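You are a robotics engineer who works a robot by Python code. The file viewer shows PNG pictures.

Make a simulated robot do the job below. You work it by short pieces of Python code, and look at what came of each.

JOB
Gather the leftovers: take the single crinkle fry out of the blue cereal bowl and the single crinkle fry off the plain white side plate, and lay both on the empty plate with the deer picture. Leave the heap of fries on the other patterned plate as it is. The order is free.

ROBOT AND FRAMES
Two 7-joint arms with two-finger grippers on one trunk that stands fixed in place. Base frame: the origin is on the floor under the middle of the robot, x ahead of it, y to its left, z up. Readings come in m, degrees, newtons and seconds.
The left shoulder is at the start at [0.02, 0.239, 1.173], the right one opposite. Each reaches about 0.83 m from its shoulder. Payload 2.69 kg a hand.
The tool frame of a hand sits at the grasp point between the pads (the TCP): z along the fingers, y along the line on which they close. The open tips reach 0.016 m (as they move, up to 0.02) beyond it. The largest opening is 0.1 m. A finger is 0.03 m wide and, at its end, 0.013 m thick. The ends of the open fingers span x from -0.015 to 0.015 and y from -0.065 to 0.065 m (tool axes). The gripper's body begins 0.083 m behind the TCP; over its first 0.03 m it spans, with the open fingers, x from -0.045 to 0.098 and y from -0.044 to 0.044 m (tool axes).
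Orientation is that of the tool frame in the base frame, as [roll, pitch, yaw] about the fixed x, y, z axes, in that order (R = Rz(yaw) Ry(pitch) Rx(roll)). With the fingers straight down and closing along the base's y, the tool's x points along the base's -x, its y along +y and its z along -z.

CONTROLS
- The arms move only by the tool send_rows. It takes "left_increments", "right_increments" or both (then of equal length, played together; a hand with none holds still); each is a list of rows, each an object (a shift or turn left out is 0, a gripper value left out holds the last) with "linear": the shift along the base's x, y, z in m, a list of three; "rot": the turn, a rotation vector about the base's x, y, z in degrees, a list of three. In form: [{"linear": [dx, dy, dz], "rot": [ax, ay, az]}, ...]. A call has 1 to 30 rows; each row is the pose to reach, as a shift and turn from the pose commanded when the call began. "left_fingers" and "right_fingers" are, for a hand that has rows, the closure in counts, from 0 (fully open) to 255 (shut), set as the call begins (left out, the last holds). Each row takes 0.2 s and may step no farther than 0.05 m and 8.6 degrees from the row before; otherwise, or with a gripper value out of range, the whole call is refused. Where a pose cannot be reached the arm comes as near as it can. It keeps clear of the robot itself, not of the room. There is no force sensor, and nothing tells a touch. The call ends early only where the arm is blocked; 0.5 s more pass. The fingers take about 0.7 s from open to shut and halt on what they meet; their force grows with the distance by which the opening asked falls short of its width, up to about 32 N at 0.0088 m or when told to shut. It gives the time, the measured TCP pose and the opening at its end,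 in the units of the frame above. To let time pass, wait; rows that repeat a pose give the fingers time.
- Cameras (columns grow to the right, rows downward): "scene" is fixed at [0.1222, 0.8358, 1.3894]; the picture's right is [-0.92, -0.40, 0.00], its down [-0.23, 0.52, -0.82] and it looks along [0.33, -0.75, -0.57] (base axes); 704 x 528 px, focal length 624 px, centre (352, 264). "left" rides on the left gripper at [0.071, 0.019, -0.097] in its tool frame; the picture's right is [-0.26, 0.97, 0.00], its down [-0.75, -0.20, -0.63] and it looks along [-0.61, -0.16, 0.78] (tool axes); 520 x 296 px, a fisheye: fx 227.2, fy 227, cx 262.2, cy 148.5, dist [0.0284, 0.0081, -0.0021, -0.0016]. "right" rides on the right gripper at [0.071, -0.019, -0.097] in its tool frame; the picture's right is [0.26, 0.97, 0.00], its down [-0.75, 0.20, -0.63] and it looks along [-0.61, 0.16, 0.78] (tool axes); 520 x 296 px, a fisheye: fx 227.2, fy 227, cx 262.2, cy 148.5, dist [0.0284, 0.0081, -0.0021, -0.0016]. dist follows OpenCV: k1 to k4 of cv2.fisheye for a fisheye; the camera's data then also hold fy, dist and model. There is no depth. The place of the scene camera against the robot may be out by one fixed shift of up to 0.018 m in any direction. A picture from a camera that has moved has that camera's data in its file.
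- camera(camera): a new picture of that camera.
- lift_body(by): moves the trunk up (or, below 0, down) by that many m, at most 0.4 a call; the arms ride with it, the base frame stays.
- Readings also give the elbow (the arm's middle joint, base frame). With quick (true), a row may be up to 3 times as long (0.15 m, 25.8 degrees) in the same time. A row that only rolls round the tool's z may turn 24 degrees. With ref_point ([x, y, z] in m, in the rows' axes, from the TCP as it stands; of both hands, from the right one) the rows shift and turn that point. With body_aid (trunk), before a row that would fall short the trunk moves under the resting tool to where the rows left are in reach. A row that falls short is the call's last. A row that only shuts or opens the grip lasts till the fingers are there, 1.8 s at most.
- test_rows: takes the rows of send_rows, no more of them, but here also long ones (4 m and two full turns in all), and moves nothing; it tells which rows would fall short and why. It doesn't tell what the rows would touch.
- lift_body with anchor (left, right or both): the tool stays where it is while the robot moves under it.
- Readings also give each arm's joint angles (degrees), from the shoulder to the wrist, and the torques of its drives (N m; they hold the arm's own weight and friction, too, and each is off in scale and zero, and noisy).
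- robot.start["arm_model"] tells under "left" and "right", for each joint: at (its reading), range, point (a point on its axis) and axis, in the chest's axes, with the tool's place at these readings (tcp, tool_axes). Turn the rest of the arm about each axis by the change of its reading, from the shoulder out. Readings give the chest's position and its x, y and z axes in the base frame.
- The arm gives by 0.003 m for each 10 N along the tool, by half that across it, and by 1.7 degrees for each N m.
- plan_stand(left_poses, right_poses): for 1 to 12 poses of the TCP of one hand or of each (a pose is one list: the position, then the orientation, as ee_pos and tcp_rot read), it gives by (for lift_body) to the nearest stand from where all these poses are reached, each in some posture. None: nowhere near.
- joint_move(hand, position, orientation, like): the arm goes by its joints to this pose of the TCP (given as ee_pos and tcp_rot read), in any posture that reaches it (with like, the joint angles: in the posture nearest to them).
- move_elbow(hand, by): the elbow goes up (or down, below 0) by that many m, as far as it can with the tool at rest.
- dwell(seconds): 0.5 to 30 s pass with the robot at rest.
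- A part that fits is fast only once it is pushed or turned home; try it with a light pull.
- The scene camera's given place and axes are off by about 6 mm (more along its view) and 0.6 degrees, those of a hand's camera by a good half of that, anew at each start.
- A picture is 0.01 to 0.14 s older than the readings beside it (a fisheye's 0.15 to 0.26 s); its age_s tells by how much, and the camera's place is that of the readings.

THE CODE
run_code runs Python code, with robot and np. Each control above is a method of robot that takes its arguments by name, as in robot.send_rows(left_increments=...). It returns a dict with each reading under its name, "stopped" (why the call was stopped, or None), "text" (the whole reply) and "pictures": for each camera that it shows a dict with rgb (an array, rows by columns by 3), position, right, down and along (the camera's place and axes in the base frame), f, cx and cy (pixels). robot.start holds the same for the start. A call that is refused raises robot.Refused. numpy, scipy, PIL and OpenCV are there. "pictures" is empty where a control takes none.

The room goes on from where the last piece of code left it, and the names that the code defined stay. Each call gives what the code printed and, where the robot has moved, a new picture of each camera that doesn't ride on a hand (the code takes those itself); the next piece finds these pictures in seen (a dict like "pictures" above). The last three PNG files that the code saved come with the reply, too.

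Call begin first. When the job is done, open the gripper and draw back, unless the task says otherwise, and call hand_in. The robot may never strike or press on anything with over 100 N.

Request:
begin()

```text
The code runs in /workdir/runs/start0.
time_s: 0.0
left_ee_pos: [0.2915, 0.4015, 1.145]
left_tcp_rot: [-179.7, -0.8, -179.9]
left_width: 0.0998
left_joint angles: [171.9, -9.2, -41.1, 122.6, 14.7, -58.1, -48.3]
left_joint torques: [18.07, -2.15, -1.94, -4.4, -0.07, -0.09, -0.02]
left_elbow: [0.0877, 0.2075, 1.4855]
right_ee_pos: [0.3651, 0.0077, 1.1506]
right_tcp_rot: [-179.9, 0.0, -180.0]
right_width: 0.1
right_joint angles: [129.4, 12.9, 79.7, 99.3, 126.9, 84.3, -99.1]
right_joint torques: [13.92, 1.76, 4.1, -3.2, -0.08, 0.14, 0.09]
right_elbow: [0.2701, -0.2821, 1.3733]
trunk travel left (down, up): [-0.4, 0.29]
chest position: [0.0201, -0.0009, 1.1729]
chest axes: [[0.9999, 0.0003, -0.0172], [-0.0003, 1.0, 0.0], [0.0172, 0.0, 0.9999]]
at 0 s; pictures: scene
```

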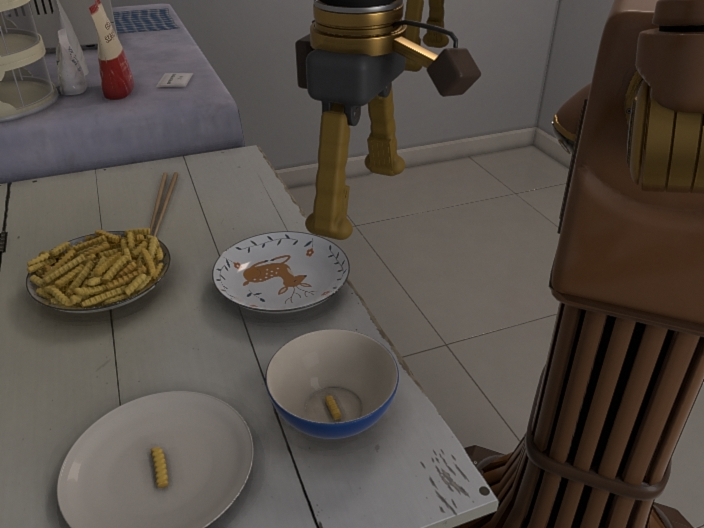

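```python
from PIL import Image
import cv2
print({k:v for k,v in robot.start.items() if k not in ('pictures','text')})
s=robot.start['pictures']['scene']
print({k:v for k,v in s.items() if k!='rgb'})
Image.fromarray(s['rgb']).resize((1408,1056),Image.LANCZOS).save('s.png')
for c in ['left','right']:
    r=robot.camera(camera=c)
    p=r['pictures'][c]
    print({k:v for k,v in p.items() if k!='rgb'})
    Image.fromarray(p['rgb']).resize((1040,592),Image.LANCZOS).save(c+'.png')
```

```text
{'stopped': None, 'time_s': 0.0, 'left_ee_pos': [0.2915, 0.4015, 1.145], 'left_tcp_rot': [-179.7, -0.8, -179.9], 'left_width': 0.0998, 'left_joint angles': [171.9, -9.2, -41.1, 122.6, 14.7, -58.1, -48.3], 'left_joint torques': [18.07, -2.15, -1.94, -4.4, -0.07, -0.09, -0.02], 'left_elbow': [0.0877, 0.2075, 1.4855], 'right_ee_pos': [0.3651, 0.0077, 1.1506], 'right_tcp_rot': [-179.9, 0.0, -180.0], 'right_width': 0.1, 'right_joint angles': [129.4, 12.9, 79.7, 99.3, 126.9, 84.3, -99.1], 'right_joint torques': [13.92, 1.76, 4.1, -3.2, -0.08, 0.14, 0.09], 'right_elbow': [0.2701, -0.2821, 1.3733], 'trunk travel left (down, up)': [-0.4, 0.29], 'chest position': [0.0201, -0.0009, 1.1729], 'chest axes': [[0.9999, 0.0003, -0.0172], [-0.0003, 1.0, 0.0], [0.0172, 0.0, 0.9999]], 'arm_model': {'left': {'at': [171.91, -9.15, -41.07, 122.64, 14.68, -58.08, -48.29], 'range': [[-66.0, 170.0], [-23.0, 147.0], [-147.0, 147.0], [2.0, 144.0], [-164.0, 164.0], [-115.0, 115.0], [-172.0, 172.0]], 'point': [[-0.0002, 0.1698, 0.0004], [-0.0002, 0.2388, 0.0004], [0.0116, 0.2234, 0.0952], [0.0616, 0.2067, 0.3166], [0.1316, 0.2732, 0.2917], [0.248, 0.4011, 0.1866], [0.249, 0.401, 0.1316]], 'axis': [[0.0, -1.0, 0.0], [-0.9923, 0.0, 0.1236], [-0.122, 0.1591, -0.9797], [-0.6371, 0.7443, 0.2002], [-0.575, -0.632, 0.5196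], [0.7464, -0.6653, 0.0169], [-0.0197, 0.0033, 0.9998]], 'slides': [False, False, False, False, False, False, False], 'tcp': [0.252, 0.4005, -0.0184], 'tool_axes': [[-0.9998, 0.0, -0.0197], [0.0, 1.0, -0.0033], [0.0197, -0.0033, -0.9998]]}, 'right': {'at': [129.4, 12.9, 79.68, 99.29, 126.88, 84.29, -99.06], 'range': [[-66.0, 170.0], [-23.0, 147.0], [-147.0, 147.0], [2.0, 144.0], [-164.0, 164.0], [-115.0, 115.0], [-172.0, 172.0]], 'point': [[-0.0002, -0.1698, 0.0004], [-0.0002, -0.2388, 0.0004], [0.0716, -0.2604, 0.0615], [0.2476, -0.2825, 0.2042], [0.2858, -0.1908, 0.2135], [0.3182, 0.008, 0.1941], [0.32, 0.0079, 0.1391]], 'axis': [[0.0, -1.0, 0.0], [0.6479, 0.0, -0.7617], [0.7425, -0.2233, 0.6315], [-0.6069, 0.1746, 0.7753], [0.1598, 0.9825, -0.0961], [-0.987, 0.1572, -0.0339], [0.034, -0.0021, -0.9994]], 'slides': [False, False, False, False, False, False, False], 'tcp': [0.3251, 0.0075, -0.0108], 'tool_axes': [[-0.9994, -0.0003, -0.034], [-0.0002, 1.0, -0.0021], [0.034, -0.0021, -0.9994]]}}}
{'position': array([0.1222, 0.8358, 1.3894]), 'right': array([-0.9175, -0.3979,  0.    ]), 'down': array([-0.2267,  0.5227, -0.8218]), 'along': array([ 0.327 , -0.754 , -0.5697]), 'f': 623.9, 'cx': 352.0, 'cy': 264.0, 'age_s': 0.085}
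{'position': array([0.2224, 0.4202, 1.2447]), 'right': array([ 0.2576,  0.9663, -0.0063]), 'down': array([ 0.7589, -0.1983,  0.6202]), 'along': array([ 0.5981, -0.1646, -0.7844]), 'f': 227.2, 'cx': 262.2, 'cy': 148.5, 'fy': 227.0, 'dist': array([ 0.0284,  0.0081, -0.0021, -0.0016]), 'model': 'fisheye', 'age_s': 0.199}
{'position': array([ 0.2936, -0.011 ,  1.2479]), 'right': array([-0.2577,  0.9662, -0.0027]), 'down': array([0.7508, 0.202 , 0.629 ]), 'along': array([ 0.6082,  0.1601, -0.7774]), 'f': 227.2, 'cx': 262.2, 'cy': 148.5, 'fy': 227.0, 'dist': array([ 0.0284,  0.0081, -0.0021, -0.0016]), 'model': 'fisheye', 'age_s': 0.177}
at 0 s; pictures: s.png, left.png, right.png
```

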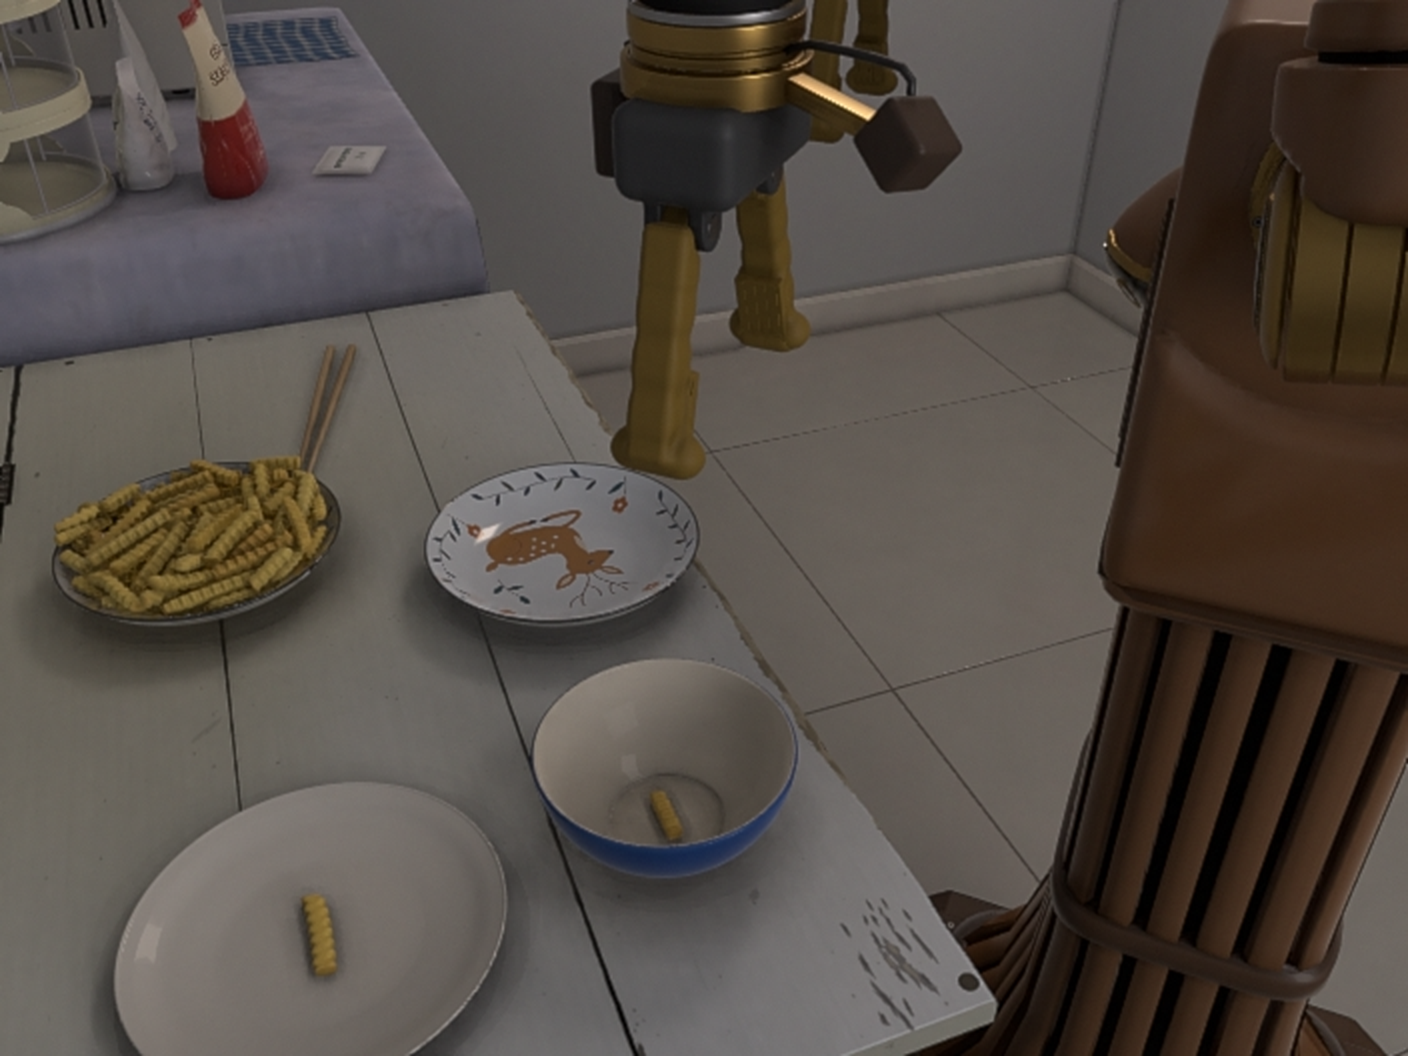

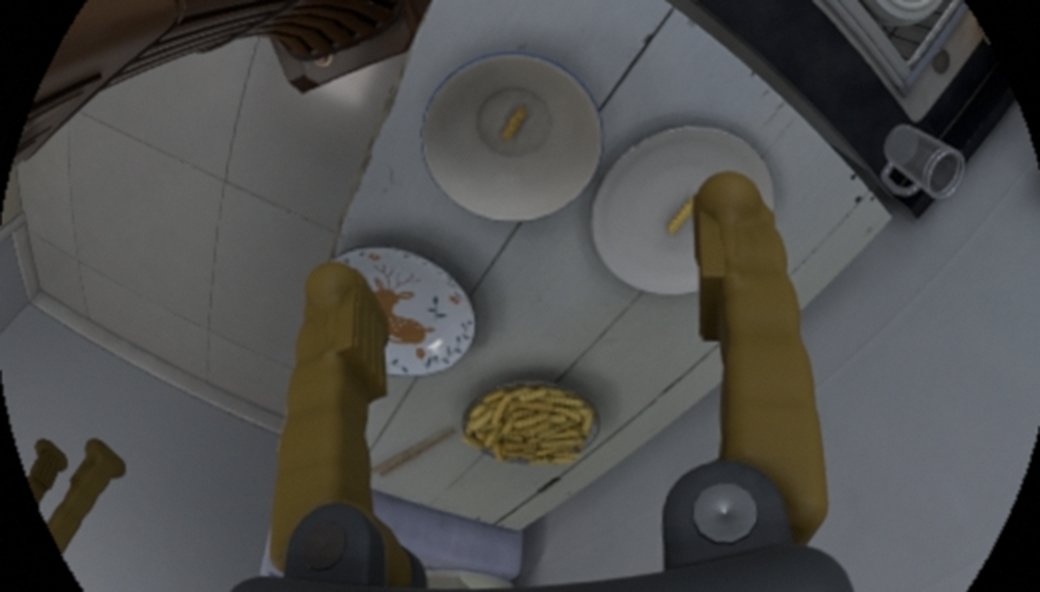

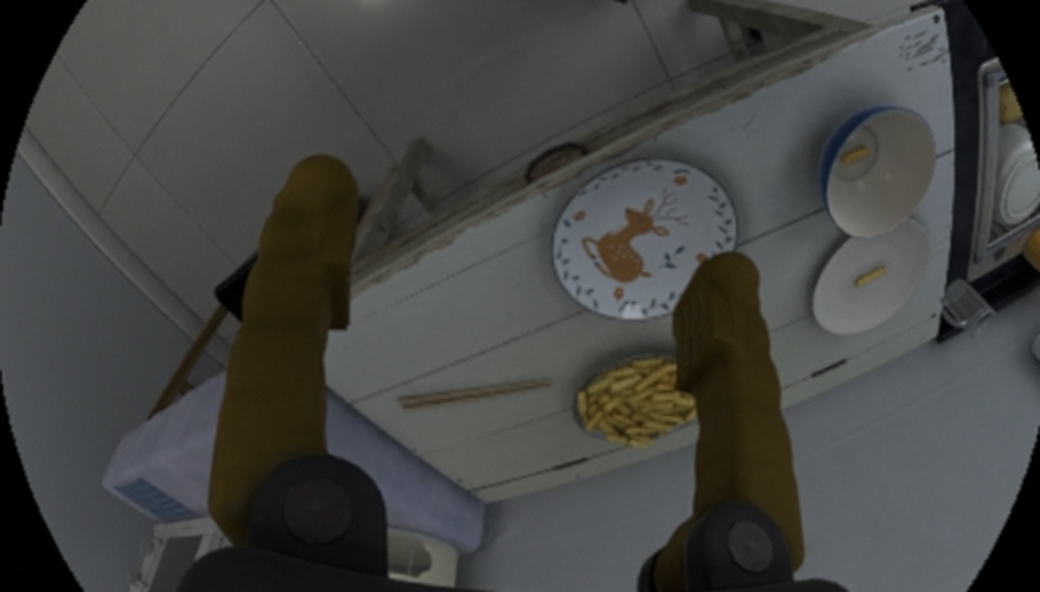

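```python
from scipy.spatial.transform import Rotation as Rot
def ray(p,u,v):
    if p.get('model')=='fisheye':
        K=np.array([[p['f'],0,p['cx']],[0,p['fy'],p['cy']],[0,0,1]])
        x,y=(u-p['cx'])/p['f'],(v-p['cy'])/p['fy']
        td=np.hypot(x,y); t=td; k=p['dist']
        for i in range(30):
            t=td/(1+k[0]*t**2+k[1]*t**4+k[2]*t**6+k[3]*t**8)
        d=np.array([x/td*np.sin(t),y/td*np.sin(t),np.cos(t)]) if td>1e-9 else np.array([0,0,1.])
    else:
        d=np.array([(u-p['cx'])/p['f'],(v-p['cy'])/p['f'],1.])
    d=d[0]*np.array(p['right'])+d[1]*np.array(p['down'])+d[2]*np.array(p['along'])
    return np.array(p['position']),d/np.linalg.norm(d)
def proj(p,X):
    d=np.array(X)-p['position']; c=np.array([d@p['right'],d@p['down'],d@p['along']])
    if p.get('model')=='fisheye':
        r=np.hypot(c[0],c[1]); t=np.arctan2(r,c[2]); k=p['dist']
        td=t*(1+k[0]*t**2+k[1]*t**4+k[2]*t**6+k[3]*t**8)
        return np.array([p['cx']+p['f']*td*c[0]/r,p['cy']+p['fy']*td*c[1]/r])
    return np.array([p['cx']+p['f']*c[0]/c[2],p['cy']+p['f']*c[1]/c[2]])
def tri(rs):
    A=np.zeros((3,3));b=np.zeros(3)
    for o,d in rs:
        M=np.eye(3)-np.outer(d,d);A+=M;b+=M@o
    X=np.linalg.solve(A,b)
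    return X,[round(float(np.linalg.norm(np.cross(X-o,d))),4) for o,d in rs]
def atz(p,u,v,z):
    o,d=ray(p,u,v);return o+d*(z-o[2])/d[2]
S0=robot.start['pictures']['scene']
L0=robot.camera(camera='left')['pictures']['left']
R0=robot.camera(camera='right')['pictures']['right']
np.set_printoptions(precision=4,suppress=True)
print('bowlfry',tri([ray(S0,333,407),ray(L0,257,62),ray(R0,427.5,77.5)]))
print(tri([ray(L0,257,62),ray(R0,427.5,77.5)]))
print('platefry',tri([ray(S0,160,467.5),ray(L0,342,107),ray(R0,436,138.5)]))
print('deer flower',tri([ray(S0,237,265),ray(L0,210,176.5),ray(R0,309.5,146.5)]))
print('deer head',tri([ray(S0,293,280),ray(L0,192,147),ray(R0,319,110)]))
print('table corner dot',tri([ray(S0,484,491),ray(R0,468,9.5)]))
print('chop',tri([ray(S0,165,174),ray(R0,200,200),ray(L0,187,234)]))
```

```text
bowlfry (array([0.3365, 0.3781, 0.8331]), [0.008, 0.0017, 0.009])
(array([0.3323, 0.3762, 0.8346]), [0.005, 0.005])
platefry (array([0.4694, 0.5281, 0.8333]), [0.0077, 0.0039, 0.0086])
deer flower (array([0.5904, 0.1811, 0.8366]), [0.0092, 0.0024, 0.0079])
deer head (array([0.4983, 0.1691, 0.8254]), [0.0113, 0.003, 0.0083])
table corner dot (array([0.1469, 0.4084, 0.8203]), [0.0087, 0.0087])
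chop (array([ 0.9063, -0.0619,  0.8108]), [0.0186, 0.0095, 0.0126])
at 0 s; pictures: none, as the robot has not moved
```

```python
state=dict(robot.start)
def upd(r):
    global state
    for k,v in r.items():
        if k not in('pictures','text'): state[k]=v
    return r
def pose(h='left'):
    return np.array(state[h+'_ee_pos'],float),Rot.from_euler('xyz',state[h+'_tcp_rot'],degrees=True)
def Rdown(yaw=0):  # yaw 0: closing along base y
    return Rot.from_euler('z',yaw,degrees=True)*Rot.from_euler('xyz',[180,0,180],degrees=True)
def mkrows(P,R=None,h='left',step=0.03,astep=6,hold=0):
    p0,R0_=pose(h)
    dp=np.array(P,float)-p0
    rv=np.zeros(3) if R is None else (R*R0_.inv()).as_rotvec(degrees=True)
    n=int(max(1,np.ceil(np.linalg.norm(dp)/step),np.ceil(np.linalg.norm(rv)/astep)))
    rows=[{'linear':(dp*i/n).tolist(),'rot':(rv*i/n).tolist()} for i in range(1,n+1)]
    return rows+[rows[-1]]*hold
def show(r,h='left'):
    print('stopped',r.get('stopped'),'t',r.get('time_s'),r[h+'_ee_pos'],r[h+'_tcp_rot'],'w',r[h+'_width'],'q',r[h+'_joint angles'],'tau',r[h+'_joint torques'],'elb',r[h+'_elbow'])
def move(P,R=None,h='left',f=None,step=0.03,astep=6,hold=0,**kw):
    rows=mkrows(P,R,h,step,astep,hold)
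    a={h+'_increments':rows}
    if f is not None:a[h+'_fingers']=int(f)
    r=upd(robot.send_rows(**a,**kw)); show(r,h); return r
def pic(c='left',name=None,sc=2):
    r=upd(robot.camera(camera=c)); p=r['pictures'][c]
    if name:
        im=Image.fromarray(p['rgb']); im.resize((im.width*sc,im.height*sc),Image.LANCZOS).save(name+'.png')
    return p
def crop(p,u,v,w,h,sc,name):
    u0,v0=int(u-w/2),int(v-h/2)
    im=Image.fromarray(p['rgb']).crop((u0,v0,u0+w,v0+h)).resize((w*sc,h*sc),Image.BICUBIC); im.save(name+'.png'); print(name,'origin',u0,v0,'scale',sc)
for n,(a,b) in dict(bowl=((329,396),(338,419)),plate=((157,448),(163,487))).items():
    A,B=atz(S0,*a,0.833),atz(S0,*b,0.833);print(n,A,B,np.linalg.norm(B-A),np.degrees(np.arctan2(*(B-A)[1::-1])))
print(robot.test_rows(left_increments=mkrows([0.335,0.378,1.0],Rdown(-45)))['text'])
```

```text
bowl [0.3563 0.3653 0.833 ] [0.3316 0.3935 0.833 ] 0.03744023506359218 131.25742246949187
plate [0.4969 0.51   0.833 ] [0.4598 0.548  0.833 ] 0.05309610842668856 134.34376318852506
every row is in reach
at 0 s; pictures: scene
```

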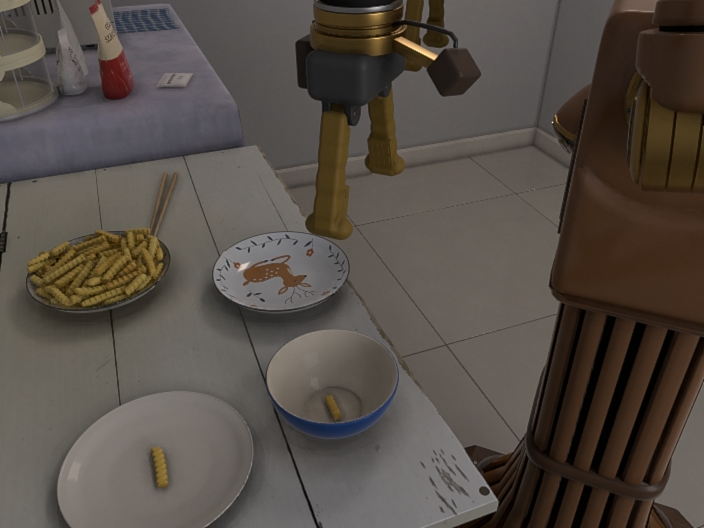

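```python
move([0.335,0.378,1.0],Rdown(-47),hold=1)
robot.dwell(seconds=0.5)
L1=pic('left','a')
move([0.375,0.415,1.0],Rdown(-47),hold=1)
robot.dwell(seconds=0.5)
L2=pic('left','b')
```

```text
stopped None t 3.1 [0.3327, 0.3764, 1.0014] [179.9, -0.1, 133.1] w 0.0998 q [157.7, 7.2, -24.8, 128.1, 7.5, -27.9, -79.0] tau [12.23, -2.92, -1.02, -2.62, -0.14, 0.01, -0.04] elb [0.1642, 0.2916, 1.4564]
stopped None t 4.8 [0.3764, 0.4155, 0.9988] [-180.0, 0.0, 132.7] w 0.0998 q [151.9, 10.8, -26.4, 115.6, 7.1, -33.9, -81.3] tau [12.93, -4.38, -0.88, -3.15, -0.07, 0.02, 0.03] elb [0.1929, 0.311, 1.4365]
at 5 s; pictures: scene, a.png, b.png
```

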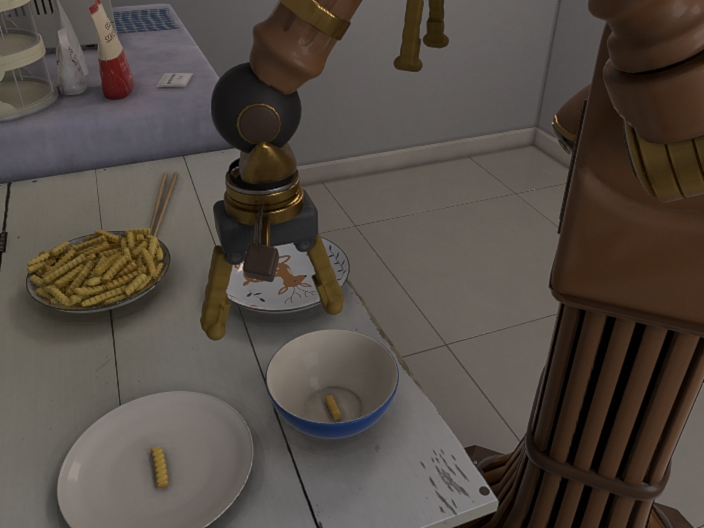

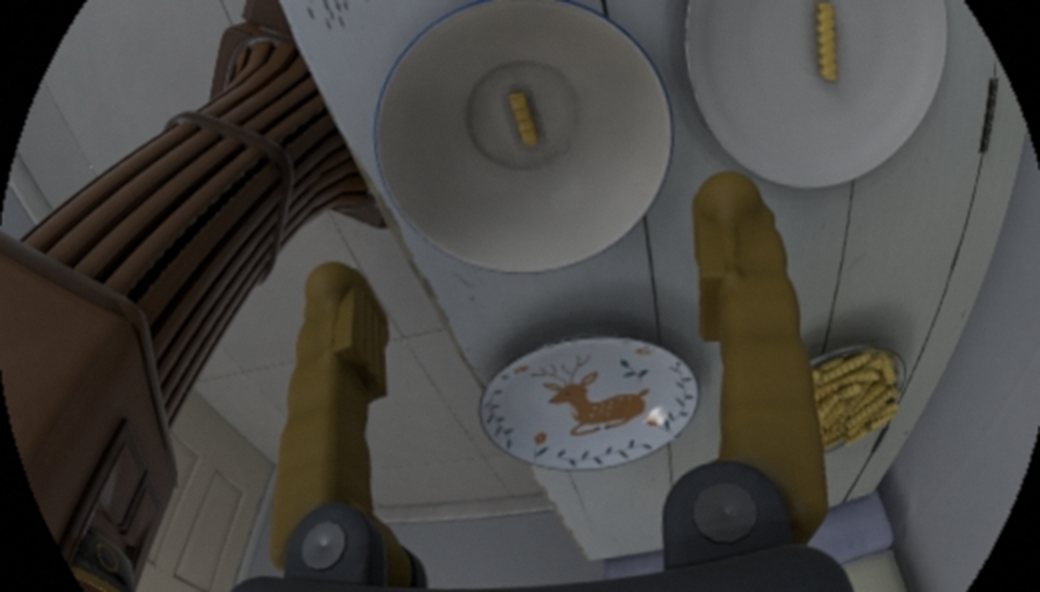

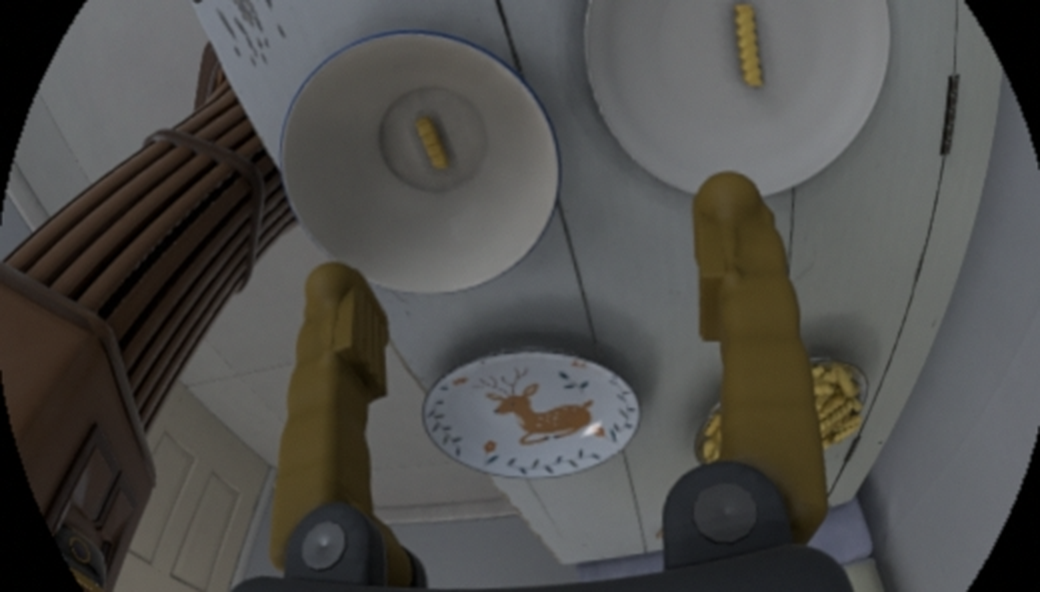

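```python
views=[L1,L2]
for i,(P,y) in enumerate([([0.47,0.528,0.97],-47),([0.43,0.56,0.97],-47),([0.38,0.46,0.97],-47),([0.30,0.40,0.97],-47)]):
    move(P,Rdown(y),hold=1); upd(robot.dwell(seconds=0.5))
    views.append(pic('left'))
im=np.vstack([np.hstack([views[2]['rgb'],views[3]['rgb']]),np.hstack([views[4]['rgb'],views[5]['rgb']])])
Image.fromarray(im).resize((1560,888),Image.LANCZOS).save('a.png')
```

```text
stopped None t 7.1 [0.469, 0.528, 0.9693] [-179.8, 0.1, 133.1] w 0.0998 q [133.4, 24.3, -24.8, 78.8, 4.5, -49.5, -83.9] tau [17.11, -5.51, -0.93, -4.23, -0.04, -0.02, -0.04] elb [0.246, 0.38, 1.3503]
stopped None t 8.6 [0.4294, 0.5603, 0.9713] [180.0, 0.3, 133.1] w 0.0998 q [137.0, 27.8, -29.6, 82.3, 4.3, -47.5, -89.4] tau [15.64, -6.93, -0.97, -4.15, -0.17, -0.15, -0.05] elb [0.2306, 0.4022, 1.3617]
stopped None t 10.4 [0.382, 0.46, 0.9678] [179.9, -0.3, 133.1] w 0.0998 q [146.4, 17.3, -28.4, 109.5, 5.2, -32.5, -84.0] tau [14.39, -5.05, -0.49, -2.81, -0.08, -0.14, 0.0] elb [0.2062, 0.3458, 1.4136]
stopped None t 12.3 [0.3021, 0.3998, 0.9693] [-180.0, 0.3, 132.5] w 0.0998 q [156.2, 13.2, -29.1, 132.1, 4.5, -20.1, -83.3] tau [11.26, -4.61, -0.49, -1.82, -0.07, -0.14, -0.01] elb [0.1677, 0.3269, 1.4481]
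at 13 s; pictures: scene, a.png
```

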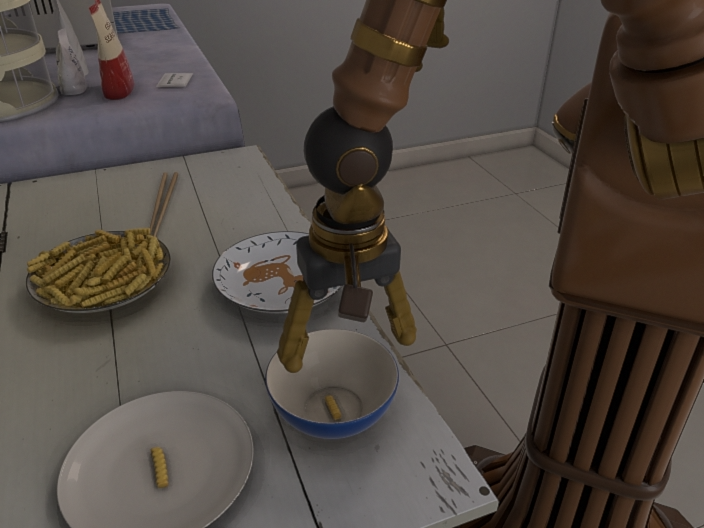

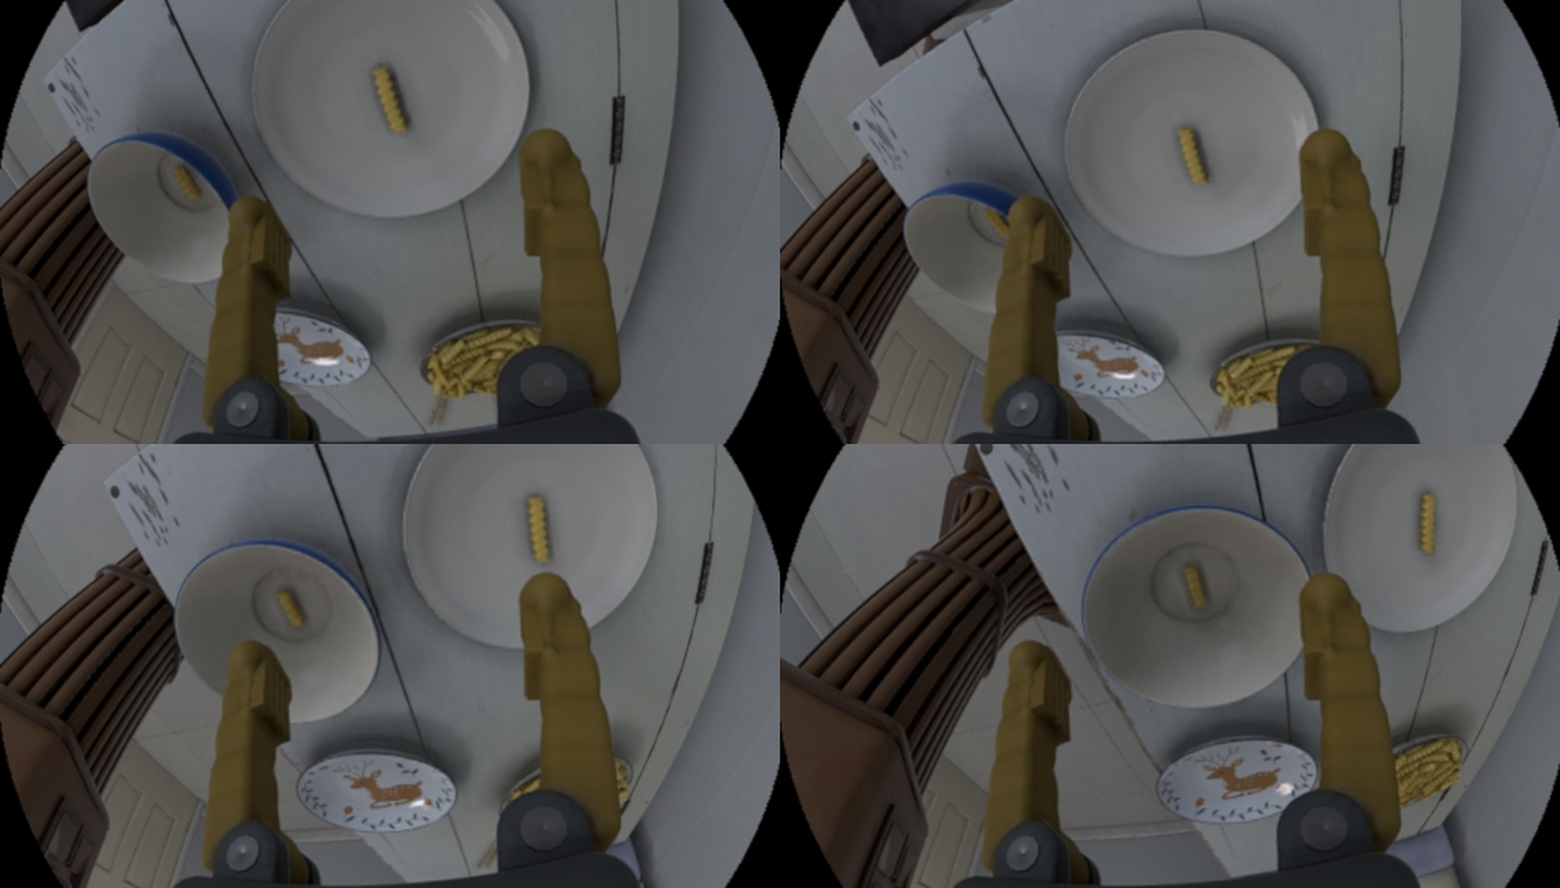

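```python
from scipy import ndimage as ndi
def blob(p,X,rad=35,thr=None):
    c=proj(p,X); im=p['rgb'].astype(float)
    yl=(im[...,0]+im[...,1])/2-im[...,2]
    yy,xx=np.mgrid[:im.shape[0],:im.shape[1]]
    win=np.hypot(xx-c[0],yy-c[1])<rad
    m=(yl>(thr or 30))&win
    lab,n=ndi.label(m)
    if n==0:return None
    best=min(range(1,n+1),key=lambda i:np.hypot(xx[lab==i].mean()-c[0],yy[lab==i].mean()-c[1])+(100 if (lab==i).sum()<20 else 0))
    m=lab==best
    return np.c_[xx[m],yy[m]].astype(float)
def fryfit(vs,X):
    rs=[];bs=[]
    for p in vs:
        b=blob(p,X);bs.append(b);c=b.mean(0);rs.append(ray(p,*c))
    Y,e=tri(rs);print('centre',Y,e)
    for p,b in zip(vs,bs):
        W=np.array([atz(p,u,v,Y[2]) for u,v in b])[:,:2];c=W.mean(0)
        w,V=np.linalg.eigh(np.cov((W-c).T));a=V[:,1]
        print(len(b),c,'az',round(np.degrees(np.arctan2(a[1],a[0]))%180,1),'len,wid',np.sqrt(12*w[::-1]))
    return Y
FB=fryfit([L0,views[0],views[1],views[2],views[4],views[5]],[0.335,0.378,0.833])
FP=fryfit(views,[0.47,0.528,0.833])
print('corner dot',tri([ray(views[2],52/1.5,88/1.5),ray(views[3],(857-780)/1.5,126/1.5),ray(views[4],115/1.5,(492-444)/1.5),ray(views[5],(986-780)/1.5,(449-444)/1.5)]))
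```

```text
centre [0.335  0.3734 0.8324] [0.0032, 0.0012, 0.002, 0.0013, 0.0005, 0.0017]
61 [0.3368 0.3761] az 135.1 len,wid [0.0296 0.0072]
163 [0.3344 0.3724] az 135.1 len,wid [0.0318 0.0075]
166 [0.3349 0.3713] az 134.3 len,wid [0.0319 0.0083]
125 [0.3357 0.3751] az 133.4 len,wid [0.0308 0.011 ]
169 [0.3352 0.3739] az 134.9 len,wid [0.0317 0.0091]
171 [0.3339 0.3721] az 134.5 len,wid [0.0323 0.0074]
centre [0.4684 0.5198 0.8299] [0.0005, 0.0008, 0.0005, 0.0003, 0.0006, 0.0006]
283 [0.4688 0.5203] az 135.4 len,wid [0.0484 0.0119]
334 [0.4692 0.5192] az 135.8 len,wid [0.0489 0.0111]
401 [0.4681 0.5198] az 135.0 len,wid [0.0494 0.01  ]
325 [0.4684 0.5197] az 135.2 len,wid [0.0498 0.0103]
398 [0.4691 0.5201] az 135.4 len,wid [0.0494 0.0111]
288 [0.4683 0.5192] az 135.9 len,wid [0.0482 0.0122]
corner dot (array([0.1457, 0.4012, 0.813 ]), [0.0003, 0.0007, 0.0011, 0.0007])
at 13 s; pictures: none, as the robot has not moved
```

```python
print(robot.test_rows(left_increments=mkrows([0.50,0.20,0.98],Rdown(-45)))['text'])
move([0.47,0.24,0.98],Rdown(-45),hold=1,f=255); upd(robot.dwell(seconds=0.5))
D1=pic('left','a')
move([0.53,0.22,0.96],Rdown(-45),hold=1,f=185); upd(robot.dwell(seconds=0.5))
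D2=pic('left','b')
```

```text
every row is in reach
stopped None t 15.4 [0.4689, 0.2403, 0.9817] [-179.9, -0.4, 135.4] w 0.0 q [141.3, -9.4, -8.2, 103.8, 19.6, -39.2, -60.6] tau [16.28, 0.96, -2.25, -3.75, 0.01, -0.12, 0.03] elb [0.2425, 0.19, 1.4061]
stopped None t 17.1 [0.5272, 0.2206, 0.9604] [179.9, -0.2, 134.9] w 0.028 q [131.4, -10.5, -8.5, 87.8, 18.9, -44.8, -56.4] tau [18.5, 1.59, -1.56, -3.84, 0.05, 0.0, 0.0] elb [0.277, 0.1835, 1.3607]
at 18 s; pictures: scene, a.png, b.png
```

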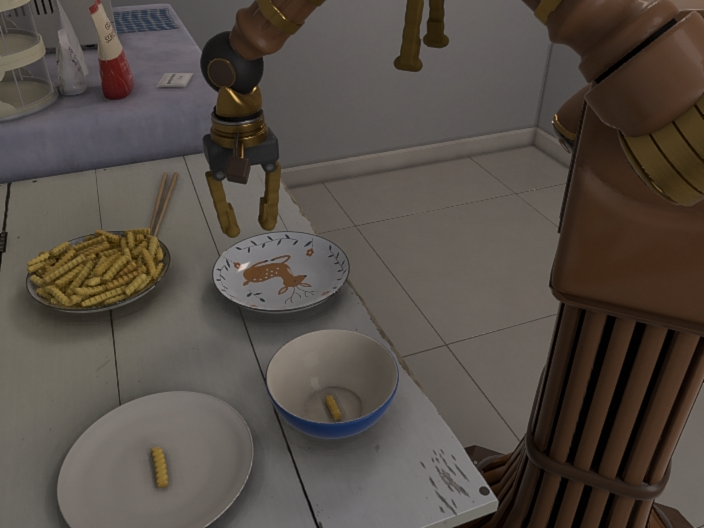

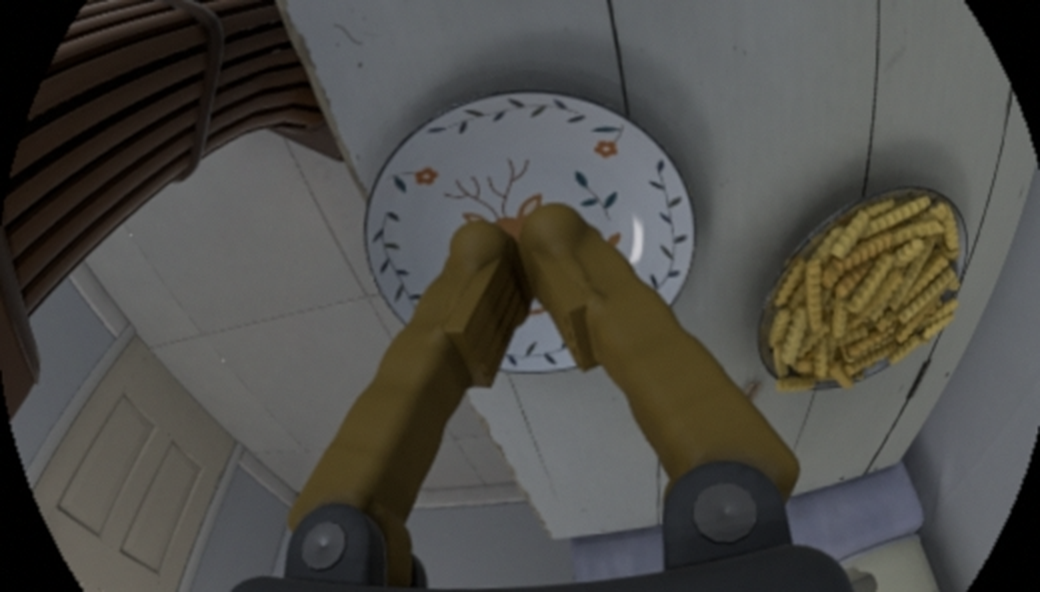

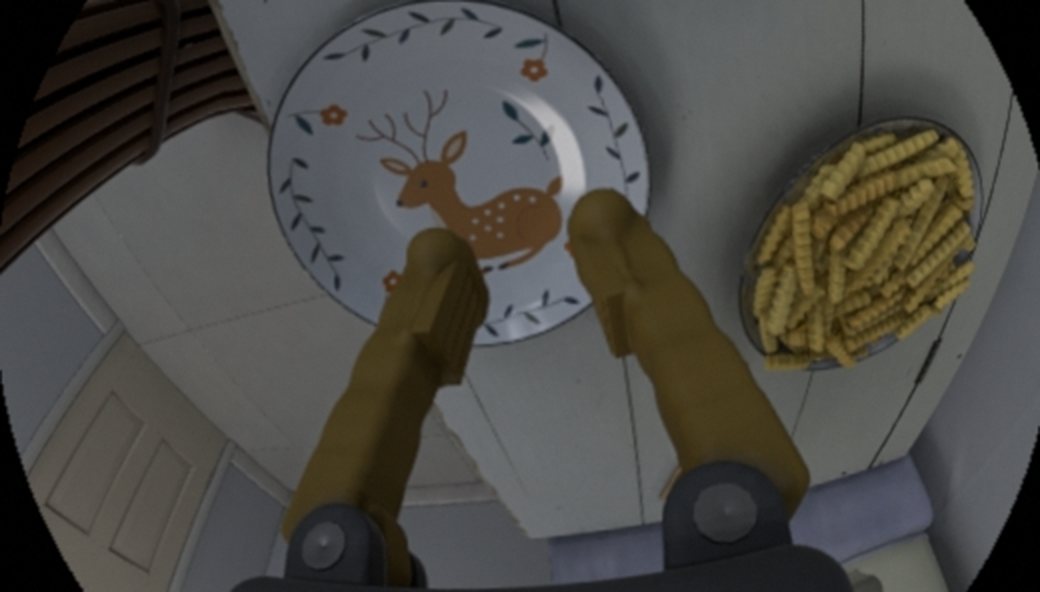

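```python
def t2(a,b): return tri([ray(D1,a[0]/2-.25,a[1]/2-.25),ray(D2,b[0]/2-.25,b[1]/2-.25)])
print('fl1',t2((427,176),(333,115)))
print('fl2',t2((606,149),(534,70)))
print('leaf',t2((581,179),(510,111)))
print('leaf2',t2((590,202),(521,138)))
print('ear',t2((531,205),(455,147)))
print('antler fork',t2((503,195),(423,134)))
from scipy.optimize import least_squares
def fitcircle(obs,x0):
    def f(x):
        return [np.linalg.norm(atz(p,u,v,x[2])[:2]-x[:2])-x[3] for p,u,v in obs]
    r=least_squares(f,x0);return r.x,np.abs(r.fun).max()
obs=[(D1,u/2,v/2) for u,v in [(365,235),(530,91),(695,232),(540,373),(410,135),(650,140)]]+[(D2,u/2,v/2) for u,v in [(268,165),(650,185),(500,345),(330,40),(600,50),(320,286)]]+[(L2,u/2,v/2) for u,v in [(423,412),(640,411),(530,352),(530,477)]]
print('deer rim',fitcircle(obs,[0.53,0.17,0.84,0.09]))
obs=[(L1,u/2,v/2) for u,v in [(375,135),(673,130),(525,271)]]+[(L2,u/2,v/2) for u,v in [(281,165),(560,165),(420,32),(425,292)]]+[(views[5],(u-780)/1.5,(v-444)/1.5) for u,v in [(1083,610),(1200,507),(1200,707)]]+[(views[2],u/1.5,v/1.5) for u,v in [(89,185),(195,283)]]
print('bowl rim',fitcircle(obs,[0.335,0.37,0.88,0.07]))
obs=[(L1,u/2,v/2) for u,v in [(468,115),(578,115),(523,61),(523,169)]]+[(L2,u/2,v/2) for u,v in [(380,138),(487,138),(433,87),(433,192)]]+[(views[4],u/1.5,(v-444)/1.5) for u,v in [(252,603),(332,605),(292,567),(292,642)]]
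print('bowl floor',fitcircle(obs,[0.335,0.37,0.83,0.03]))
obs=[(views[2],u/1.5,v/1.5) for u,v in [(253,90),(529,90),(390,217)]]+[(views[3],(u-780)/1.5,v/1.5) for u,v in [(1066,145),(1195,30),(1195,256)]]+[(views[5],(u-780)/1.5,(v-444)/1.5) for u,v in [(1323,530),(1517,510),(1405,632)]]
print('white rim',fitcircle(obs,[0.47,0.52,0.84,0.1]))
```

```text
fl1 (array([0.4345, 0.183 , 0.8344]), [0.0011, 0.0011])
fl2 (array([0.5154, 0.2494, 0.8328]), [0.0008, 0.0008])
leaf (array([0.5166, 0.2233, 0.8243]), [0.0009, 0.0009])
leaf2 (array([0.528 , 0.2151, 0.83  ]), [0.0011, 0.0011])
ear (array([0.5006, 0.1908, 0.8214]), [0.0013, 0.0013])
antler fork (array([0.4817, 0.1893, 0.8227]), [0.0006, 0.0006])
deer rim (array([0.5111, 0.1735, 0.8534, 0.1003]), np.float64(0.002752762406197748))
bowl rim (array([0.336 , 0.3704, 0.8834, 0.0743]), np.float64(0.0012646584876960798))
bowl floor (array([0.3355, 0.3702, 0.8252, 0.0346]), np.float64(0.0018413342763351423))
white rim (array([0.4702, 0.5195, 0.8395, 0.0995]), np.float64(0.0014593319008913141))
at 18 s; pictures: none, as the robot has not moved
```

```python
move([0.4684,0.5198,0.97],Rdown(-44.6),f=180)
move([0.4684,0.5198,0.89],Rdown(-44.6),hold=1,step=0.02); upd(robot.dwell(seconds=0.5))
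P1=pic('left','a')
b=blob(P1,FP,60);print(b.mean(0),proj(P1,FP))
print(state['left_ee_pos'])
```

```text
stopped None t 20.4 [0.4714, 0.5186, 0.9675] [-180.0, 0.2, 135.1] w 0.0292 q [132.7, 22.3, -25.9, 79.9, 7.9, -48.6, -83.3] tau [17.42, -5.53, -1.4, -3.84, -0.15, 0.0, 0.06] elb [0.2532, 0.3732, 1.3544]
stopped None t 21.7 [0.466, 0.5194, 0.8921] [-179.9, 0.1, 135.7] w 0.0292 q [123.7, 25.8, -21.6, 78.9, 8.5, -40.6, -83.6] tau [17.02, -4.19, -0.8, -3.33, -0.02, -0.03, -0.02] elb [0.2705, 0.3882, 1.3106]
[263.9811  91.1907] [264.6292  92.221 ]
[0.4657, 0.5193, 0.8919]
at 22 s; pictures: scene, a.png
```

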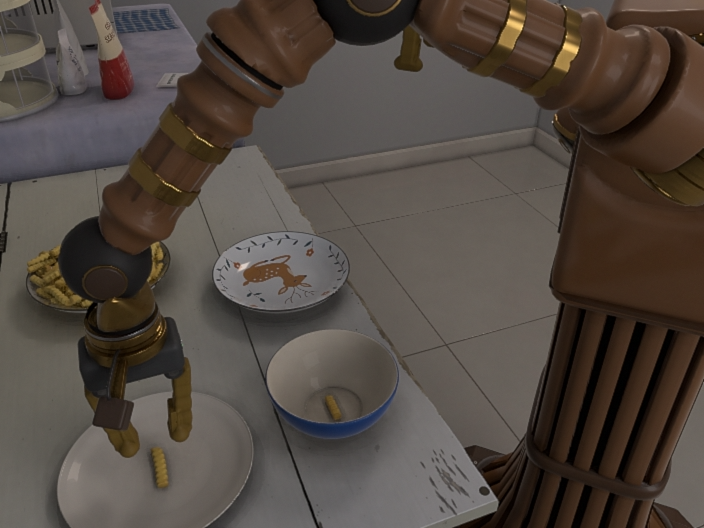

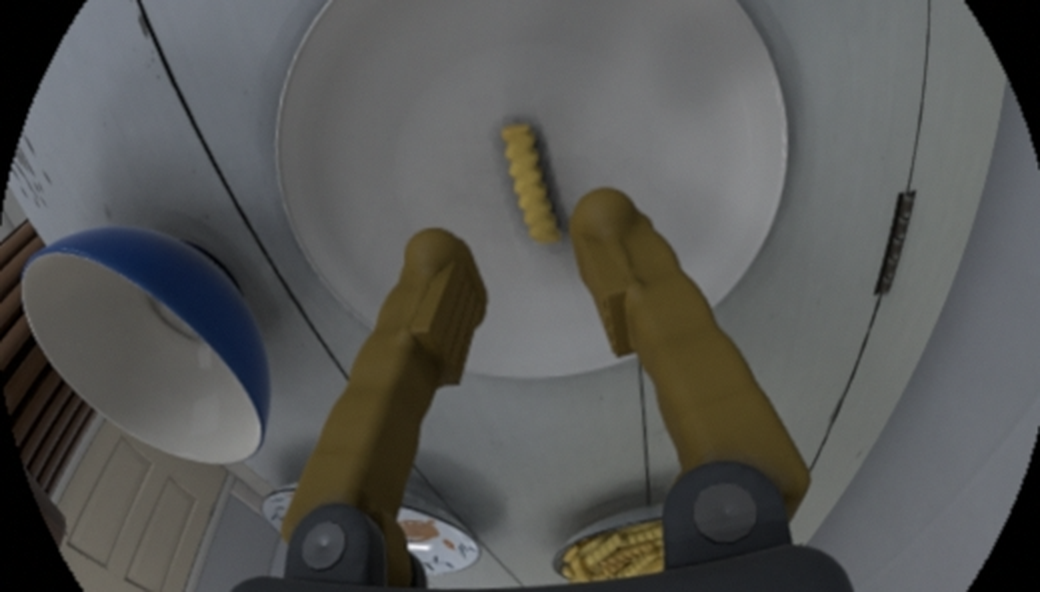

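```python
from PIL import ImageDraw
def overlay(p,name,pts=[],sc=4,box=(180,50,350,200)):
    im=Image.fromarray(p['rgb']).crop(box); im=im.resize((im.width*sc,im.height*sc),Image.BICUBIC); d=ImageDraw.Draw(im)
    P,R=pose(); w=state['left_width']
    def px(X):
        c=proj(p,X); return ((c[0]+.5-box[0])*sc,(c[1]+.5-box[1])*sc)
    for y in (-w/2,0,w/2):
        d.line([px(P+R.apply([-0.015,y,0.013])),px(P+R.apply([0.015,y,0.013]))],fill=(255,0,0) if y else (0,255,0))
    for X in pts:
        c=px(X); d.ellipse([c[0]-3,c[1]-3,c[0]+3,c[1]+3],outline=(0,0,255))
    im.save(name+'.png')
move([0.4684,0.5198,0.860],Rdown(-44.6),hold=1,step=0.01); upd(robot.dwell(seconds=0.5))
P2=pic('left')
overlay(P2,'a',[FP],sc=6)
b=blob(P2,FP,60);print(b.mean(0),proj(P2,FP))
print(state['left_ee_pos'])
```

```text
stopped None t 23.7 [0.4682, 0.5209, 0.859] [180.0, 0.1, 135.7] w 0.0292 q [118.7, 27.1, -19.2, 76.5, 8.8, -38.4, -83.7] tau [17.41, -3.39, -0.88, -3.25, -0.06, 0.01, -0.03] elb [0.2817, 0.3941, 1.2861]
[261.2692 110.3823] [261.543  114.0665]
[0.4681, 0.5209, 0.8589]
at 24 s; pictures: scene, a.png
```

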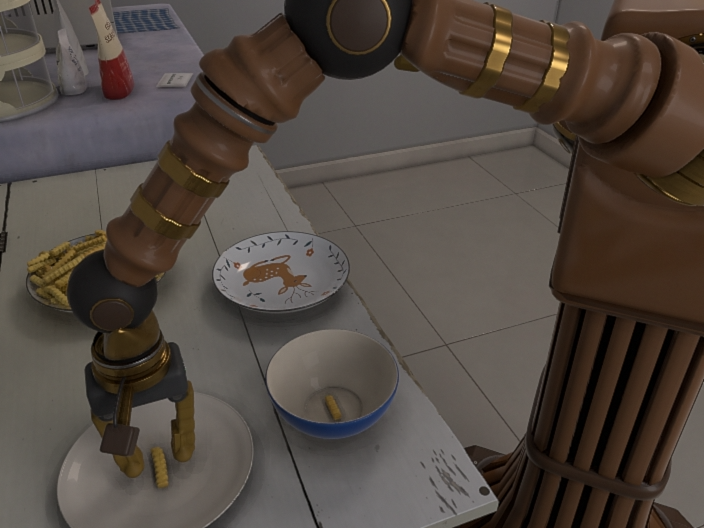

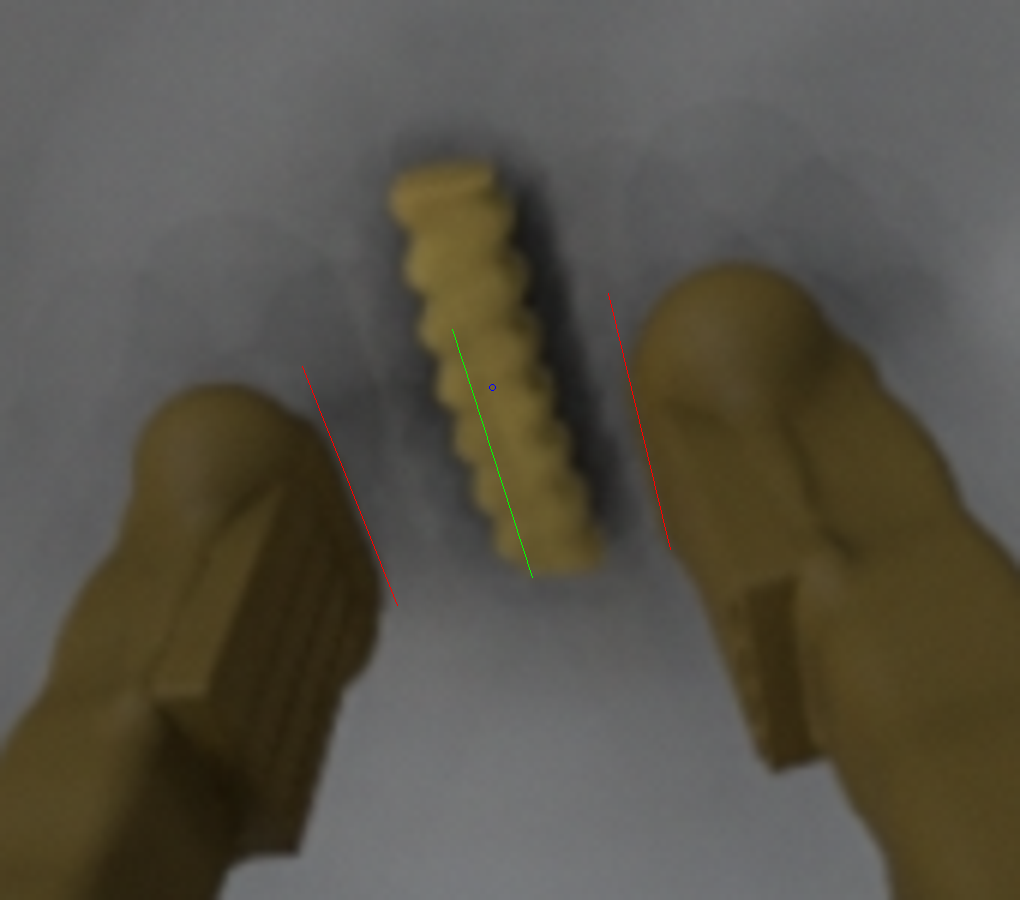

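```python
def rel(d,h='left',f=None,hold=1,rot=None,n=1):
    rows=[{'linear':[float(x)*(i+1)/n for x in d],'rot':[0,0,0] if rot is None else [float(x)*(i+1)/n for x in rot]} for i in range(n)]
    a={h+'_increments':rows+[rows[-1]]*hold}
    if f is not None:a[h+'_fingers']=int(f)
    r=upd(robot.send_rows(**a)); show(r,h); return r
rel([0,-0.0005,-0.006])
for i in range(4):
    rel([0,0,-0.002])
P3=pic('left')
overlay(P3,'a',[FP],sc=6)
```

```text
stopped None t 24.8 [0.4688, 0.5207, 0.8541] [-179.9, 0.1, 135.7] w 0.0292 q [117.9, 27.3, -18.8, 76.1, 8.9, -38.0, -83.7] tau [17.27, -3.36, -0.78, -3.52, -0.04, 0.0, -0.03] elb [0.2803, 0.3966, 1.2829]
stopped None t 25.3 [0.47, 0.5202, 0.852] [-179.9, 0.1, 135.7] w 0.0292 q [117.5, 27.3, -18.6, 76.0, 9.0, -37.8, -83.6] tau [17.42, -3.92, -0.8, -3.75, -0.03, 0.03, 0.01] elb [0.2825, 0.3931, 1.2782]
stopped None t 25.9 [0.4686, 0.5207, 0.849] [-179.9, 0.1, 135.7] w 0.0292 q [117.1, 27.4, -18.4, 75.8, 9.0, -37.7, -83.6] tau [17.23, -3.23, -0.75, -3.85, -0.05, 0.02, -0.01] elb [0.2848, 0.3932, 1.2771]
stopped None t 26.5 [0.4686, 0.5209, 0.848] [-179.9, 0.1, 135.7] w 0.0292 q [116.7, 27.4, -18.2, 75.3, 9.0, -37.8, -83.6] tau [17.14, -3.38, -0.61, -3.48, -0.06, 0.03, -0.01] elb [0.285, 0.3948, 1.2754]
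stopped None t 27.0 [0.4694, 0.5202, 0.8464] [-179.9, 0.1, 135.7] w 0.0292 q [116.4, 27.5, -18.1, 75.2, 9.0, -37.6, -83.6] tau [17.32, -3.19, -0.69, -3.56, -0.04, 0.01, -0.01] elb [0.2852, 0.3974, 1.2748]
at 27 s; pictures: scene, a.png
```

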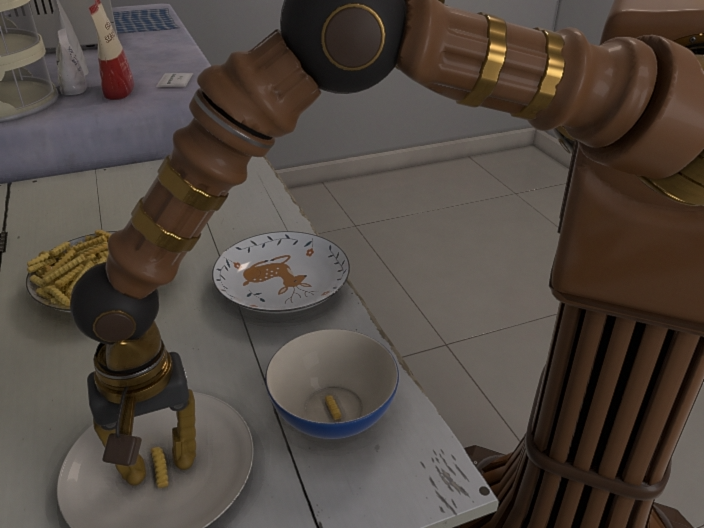

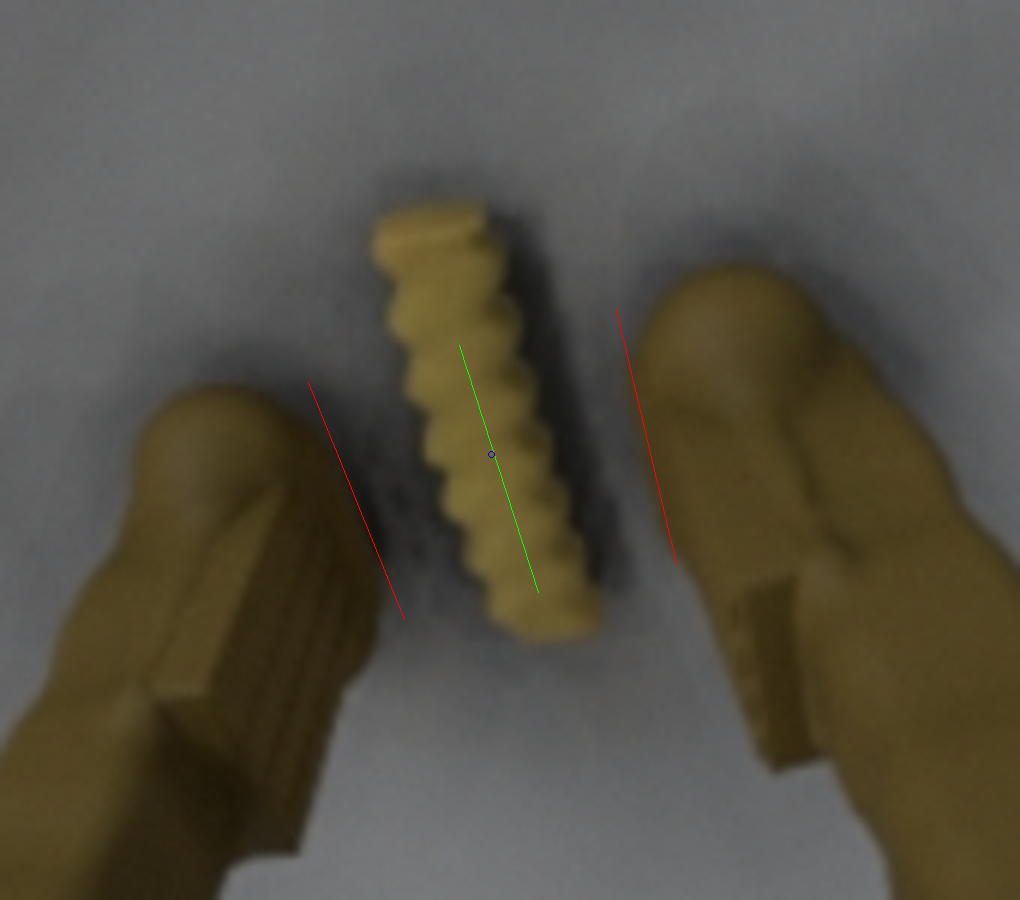

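```python
def probe(n,step=0.0015,drop=0.9):
    t0=state['left_joint torques'][0]
    for i in range(n):
        r=rel([0,0,-step])
        if r['left_joint torques'][0]<t0-drop: print('touch');return True
    return False
probe(5)
P4=pic('left')
overlay(P4,'a',[FP],sc=6)
```

```text
stopped None t 27.5 [0.4694, 0.5202, 0.8462] [180.0, 0.1, 135.7] w 0.0292 q [116.3, 27.6, -18.0, 75.1, 9.0, -37.6, -83.6] tau [15.96, -2.8, -0.68, -3.15, -0.05, -0.07, 0.06] elb [0.2852, 0.3974, 1.2748]
touch
at 28 s; pictures: scene, a.png
```

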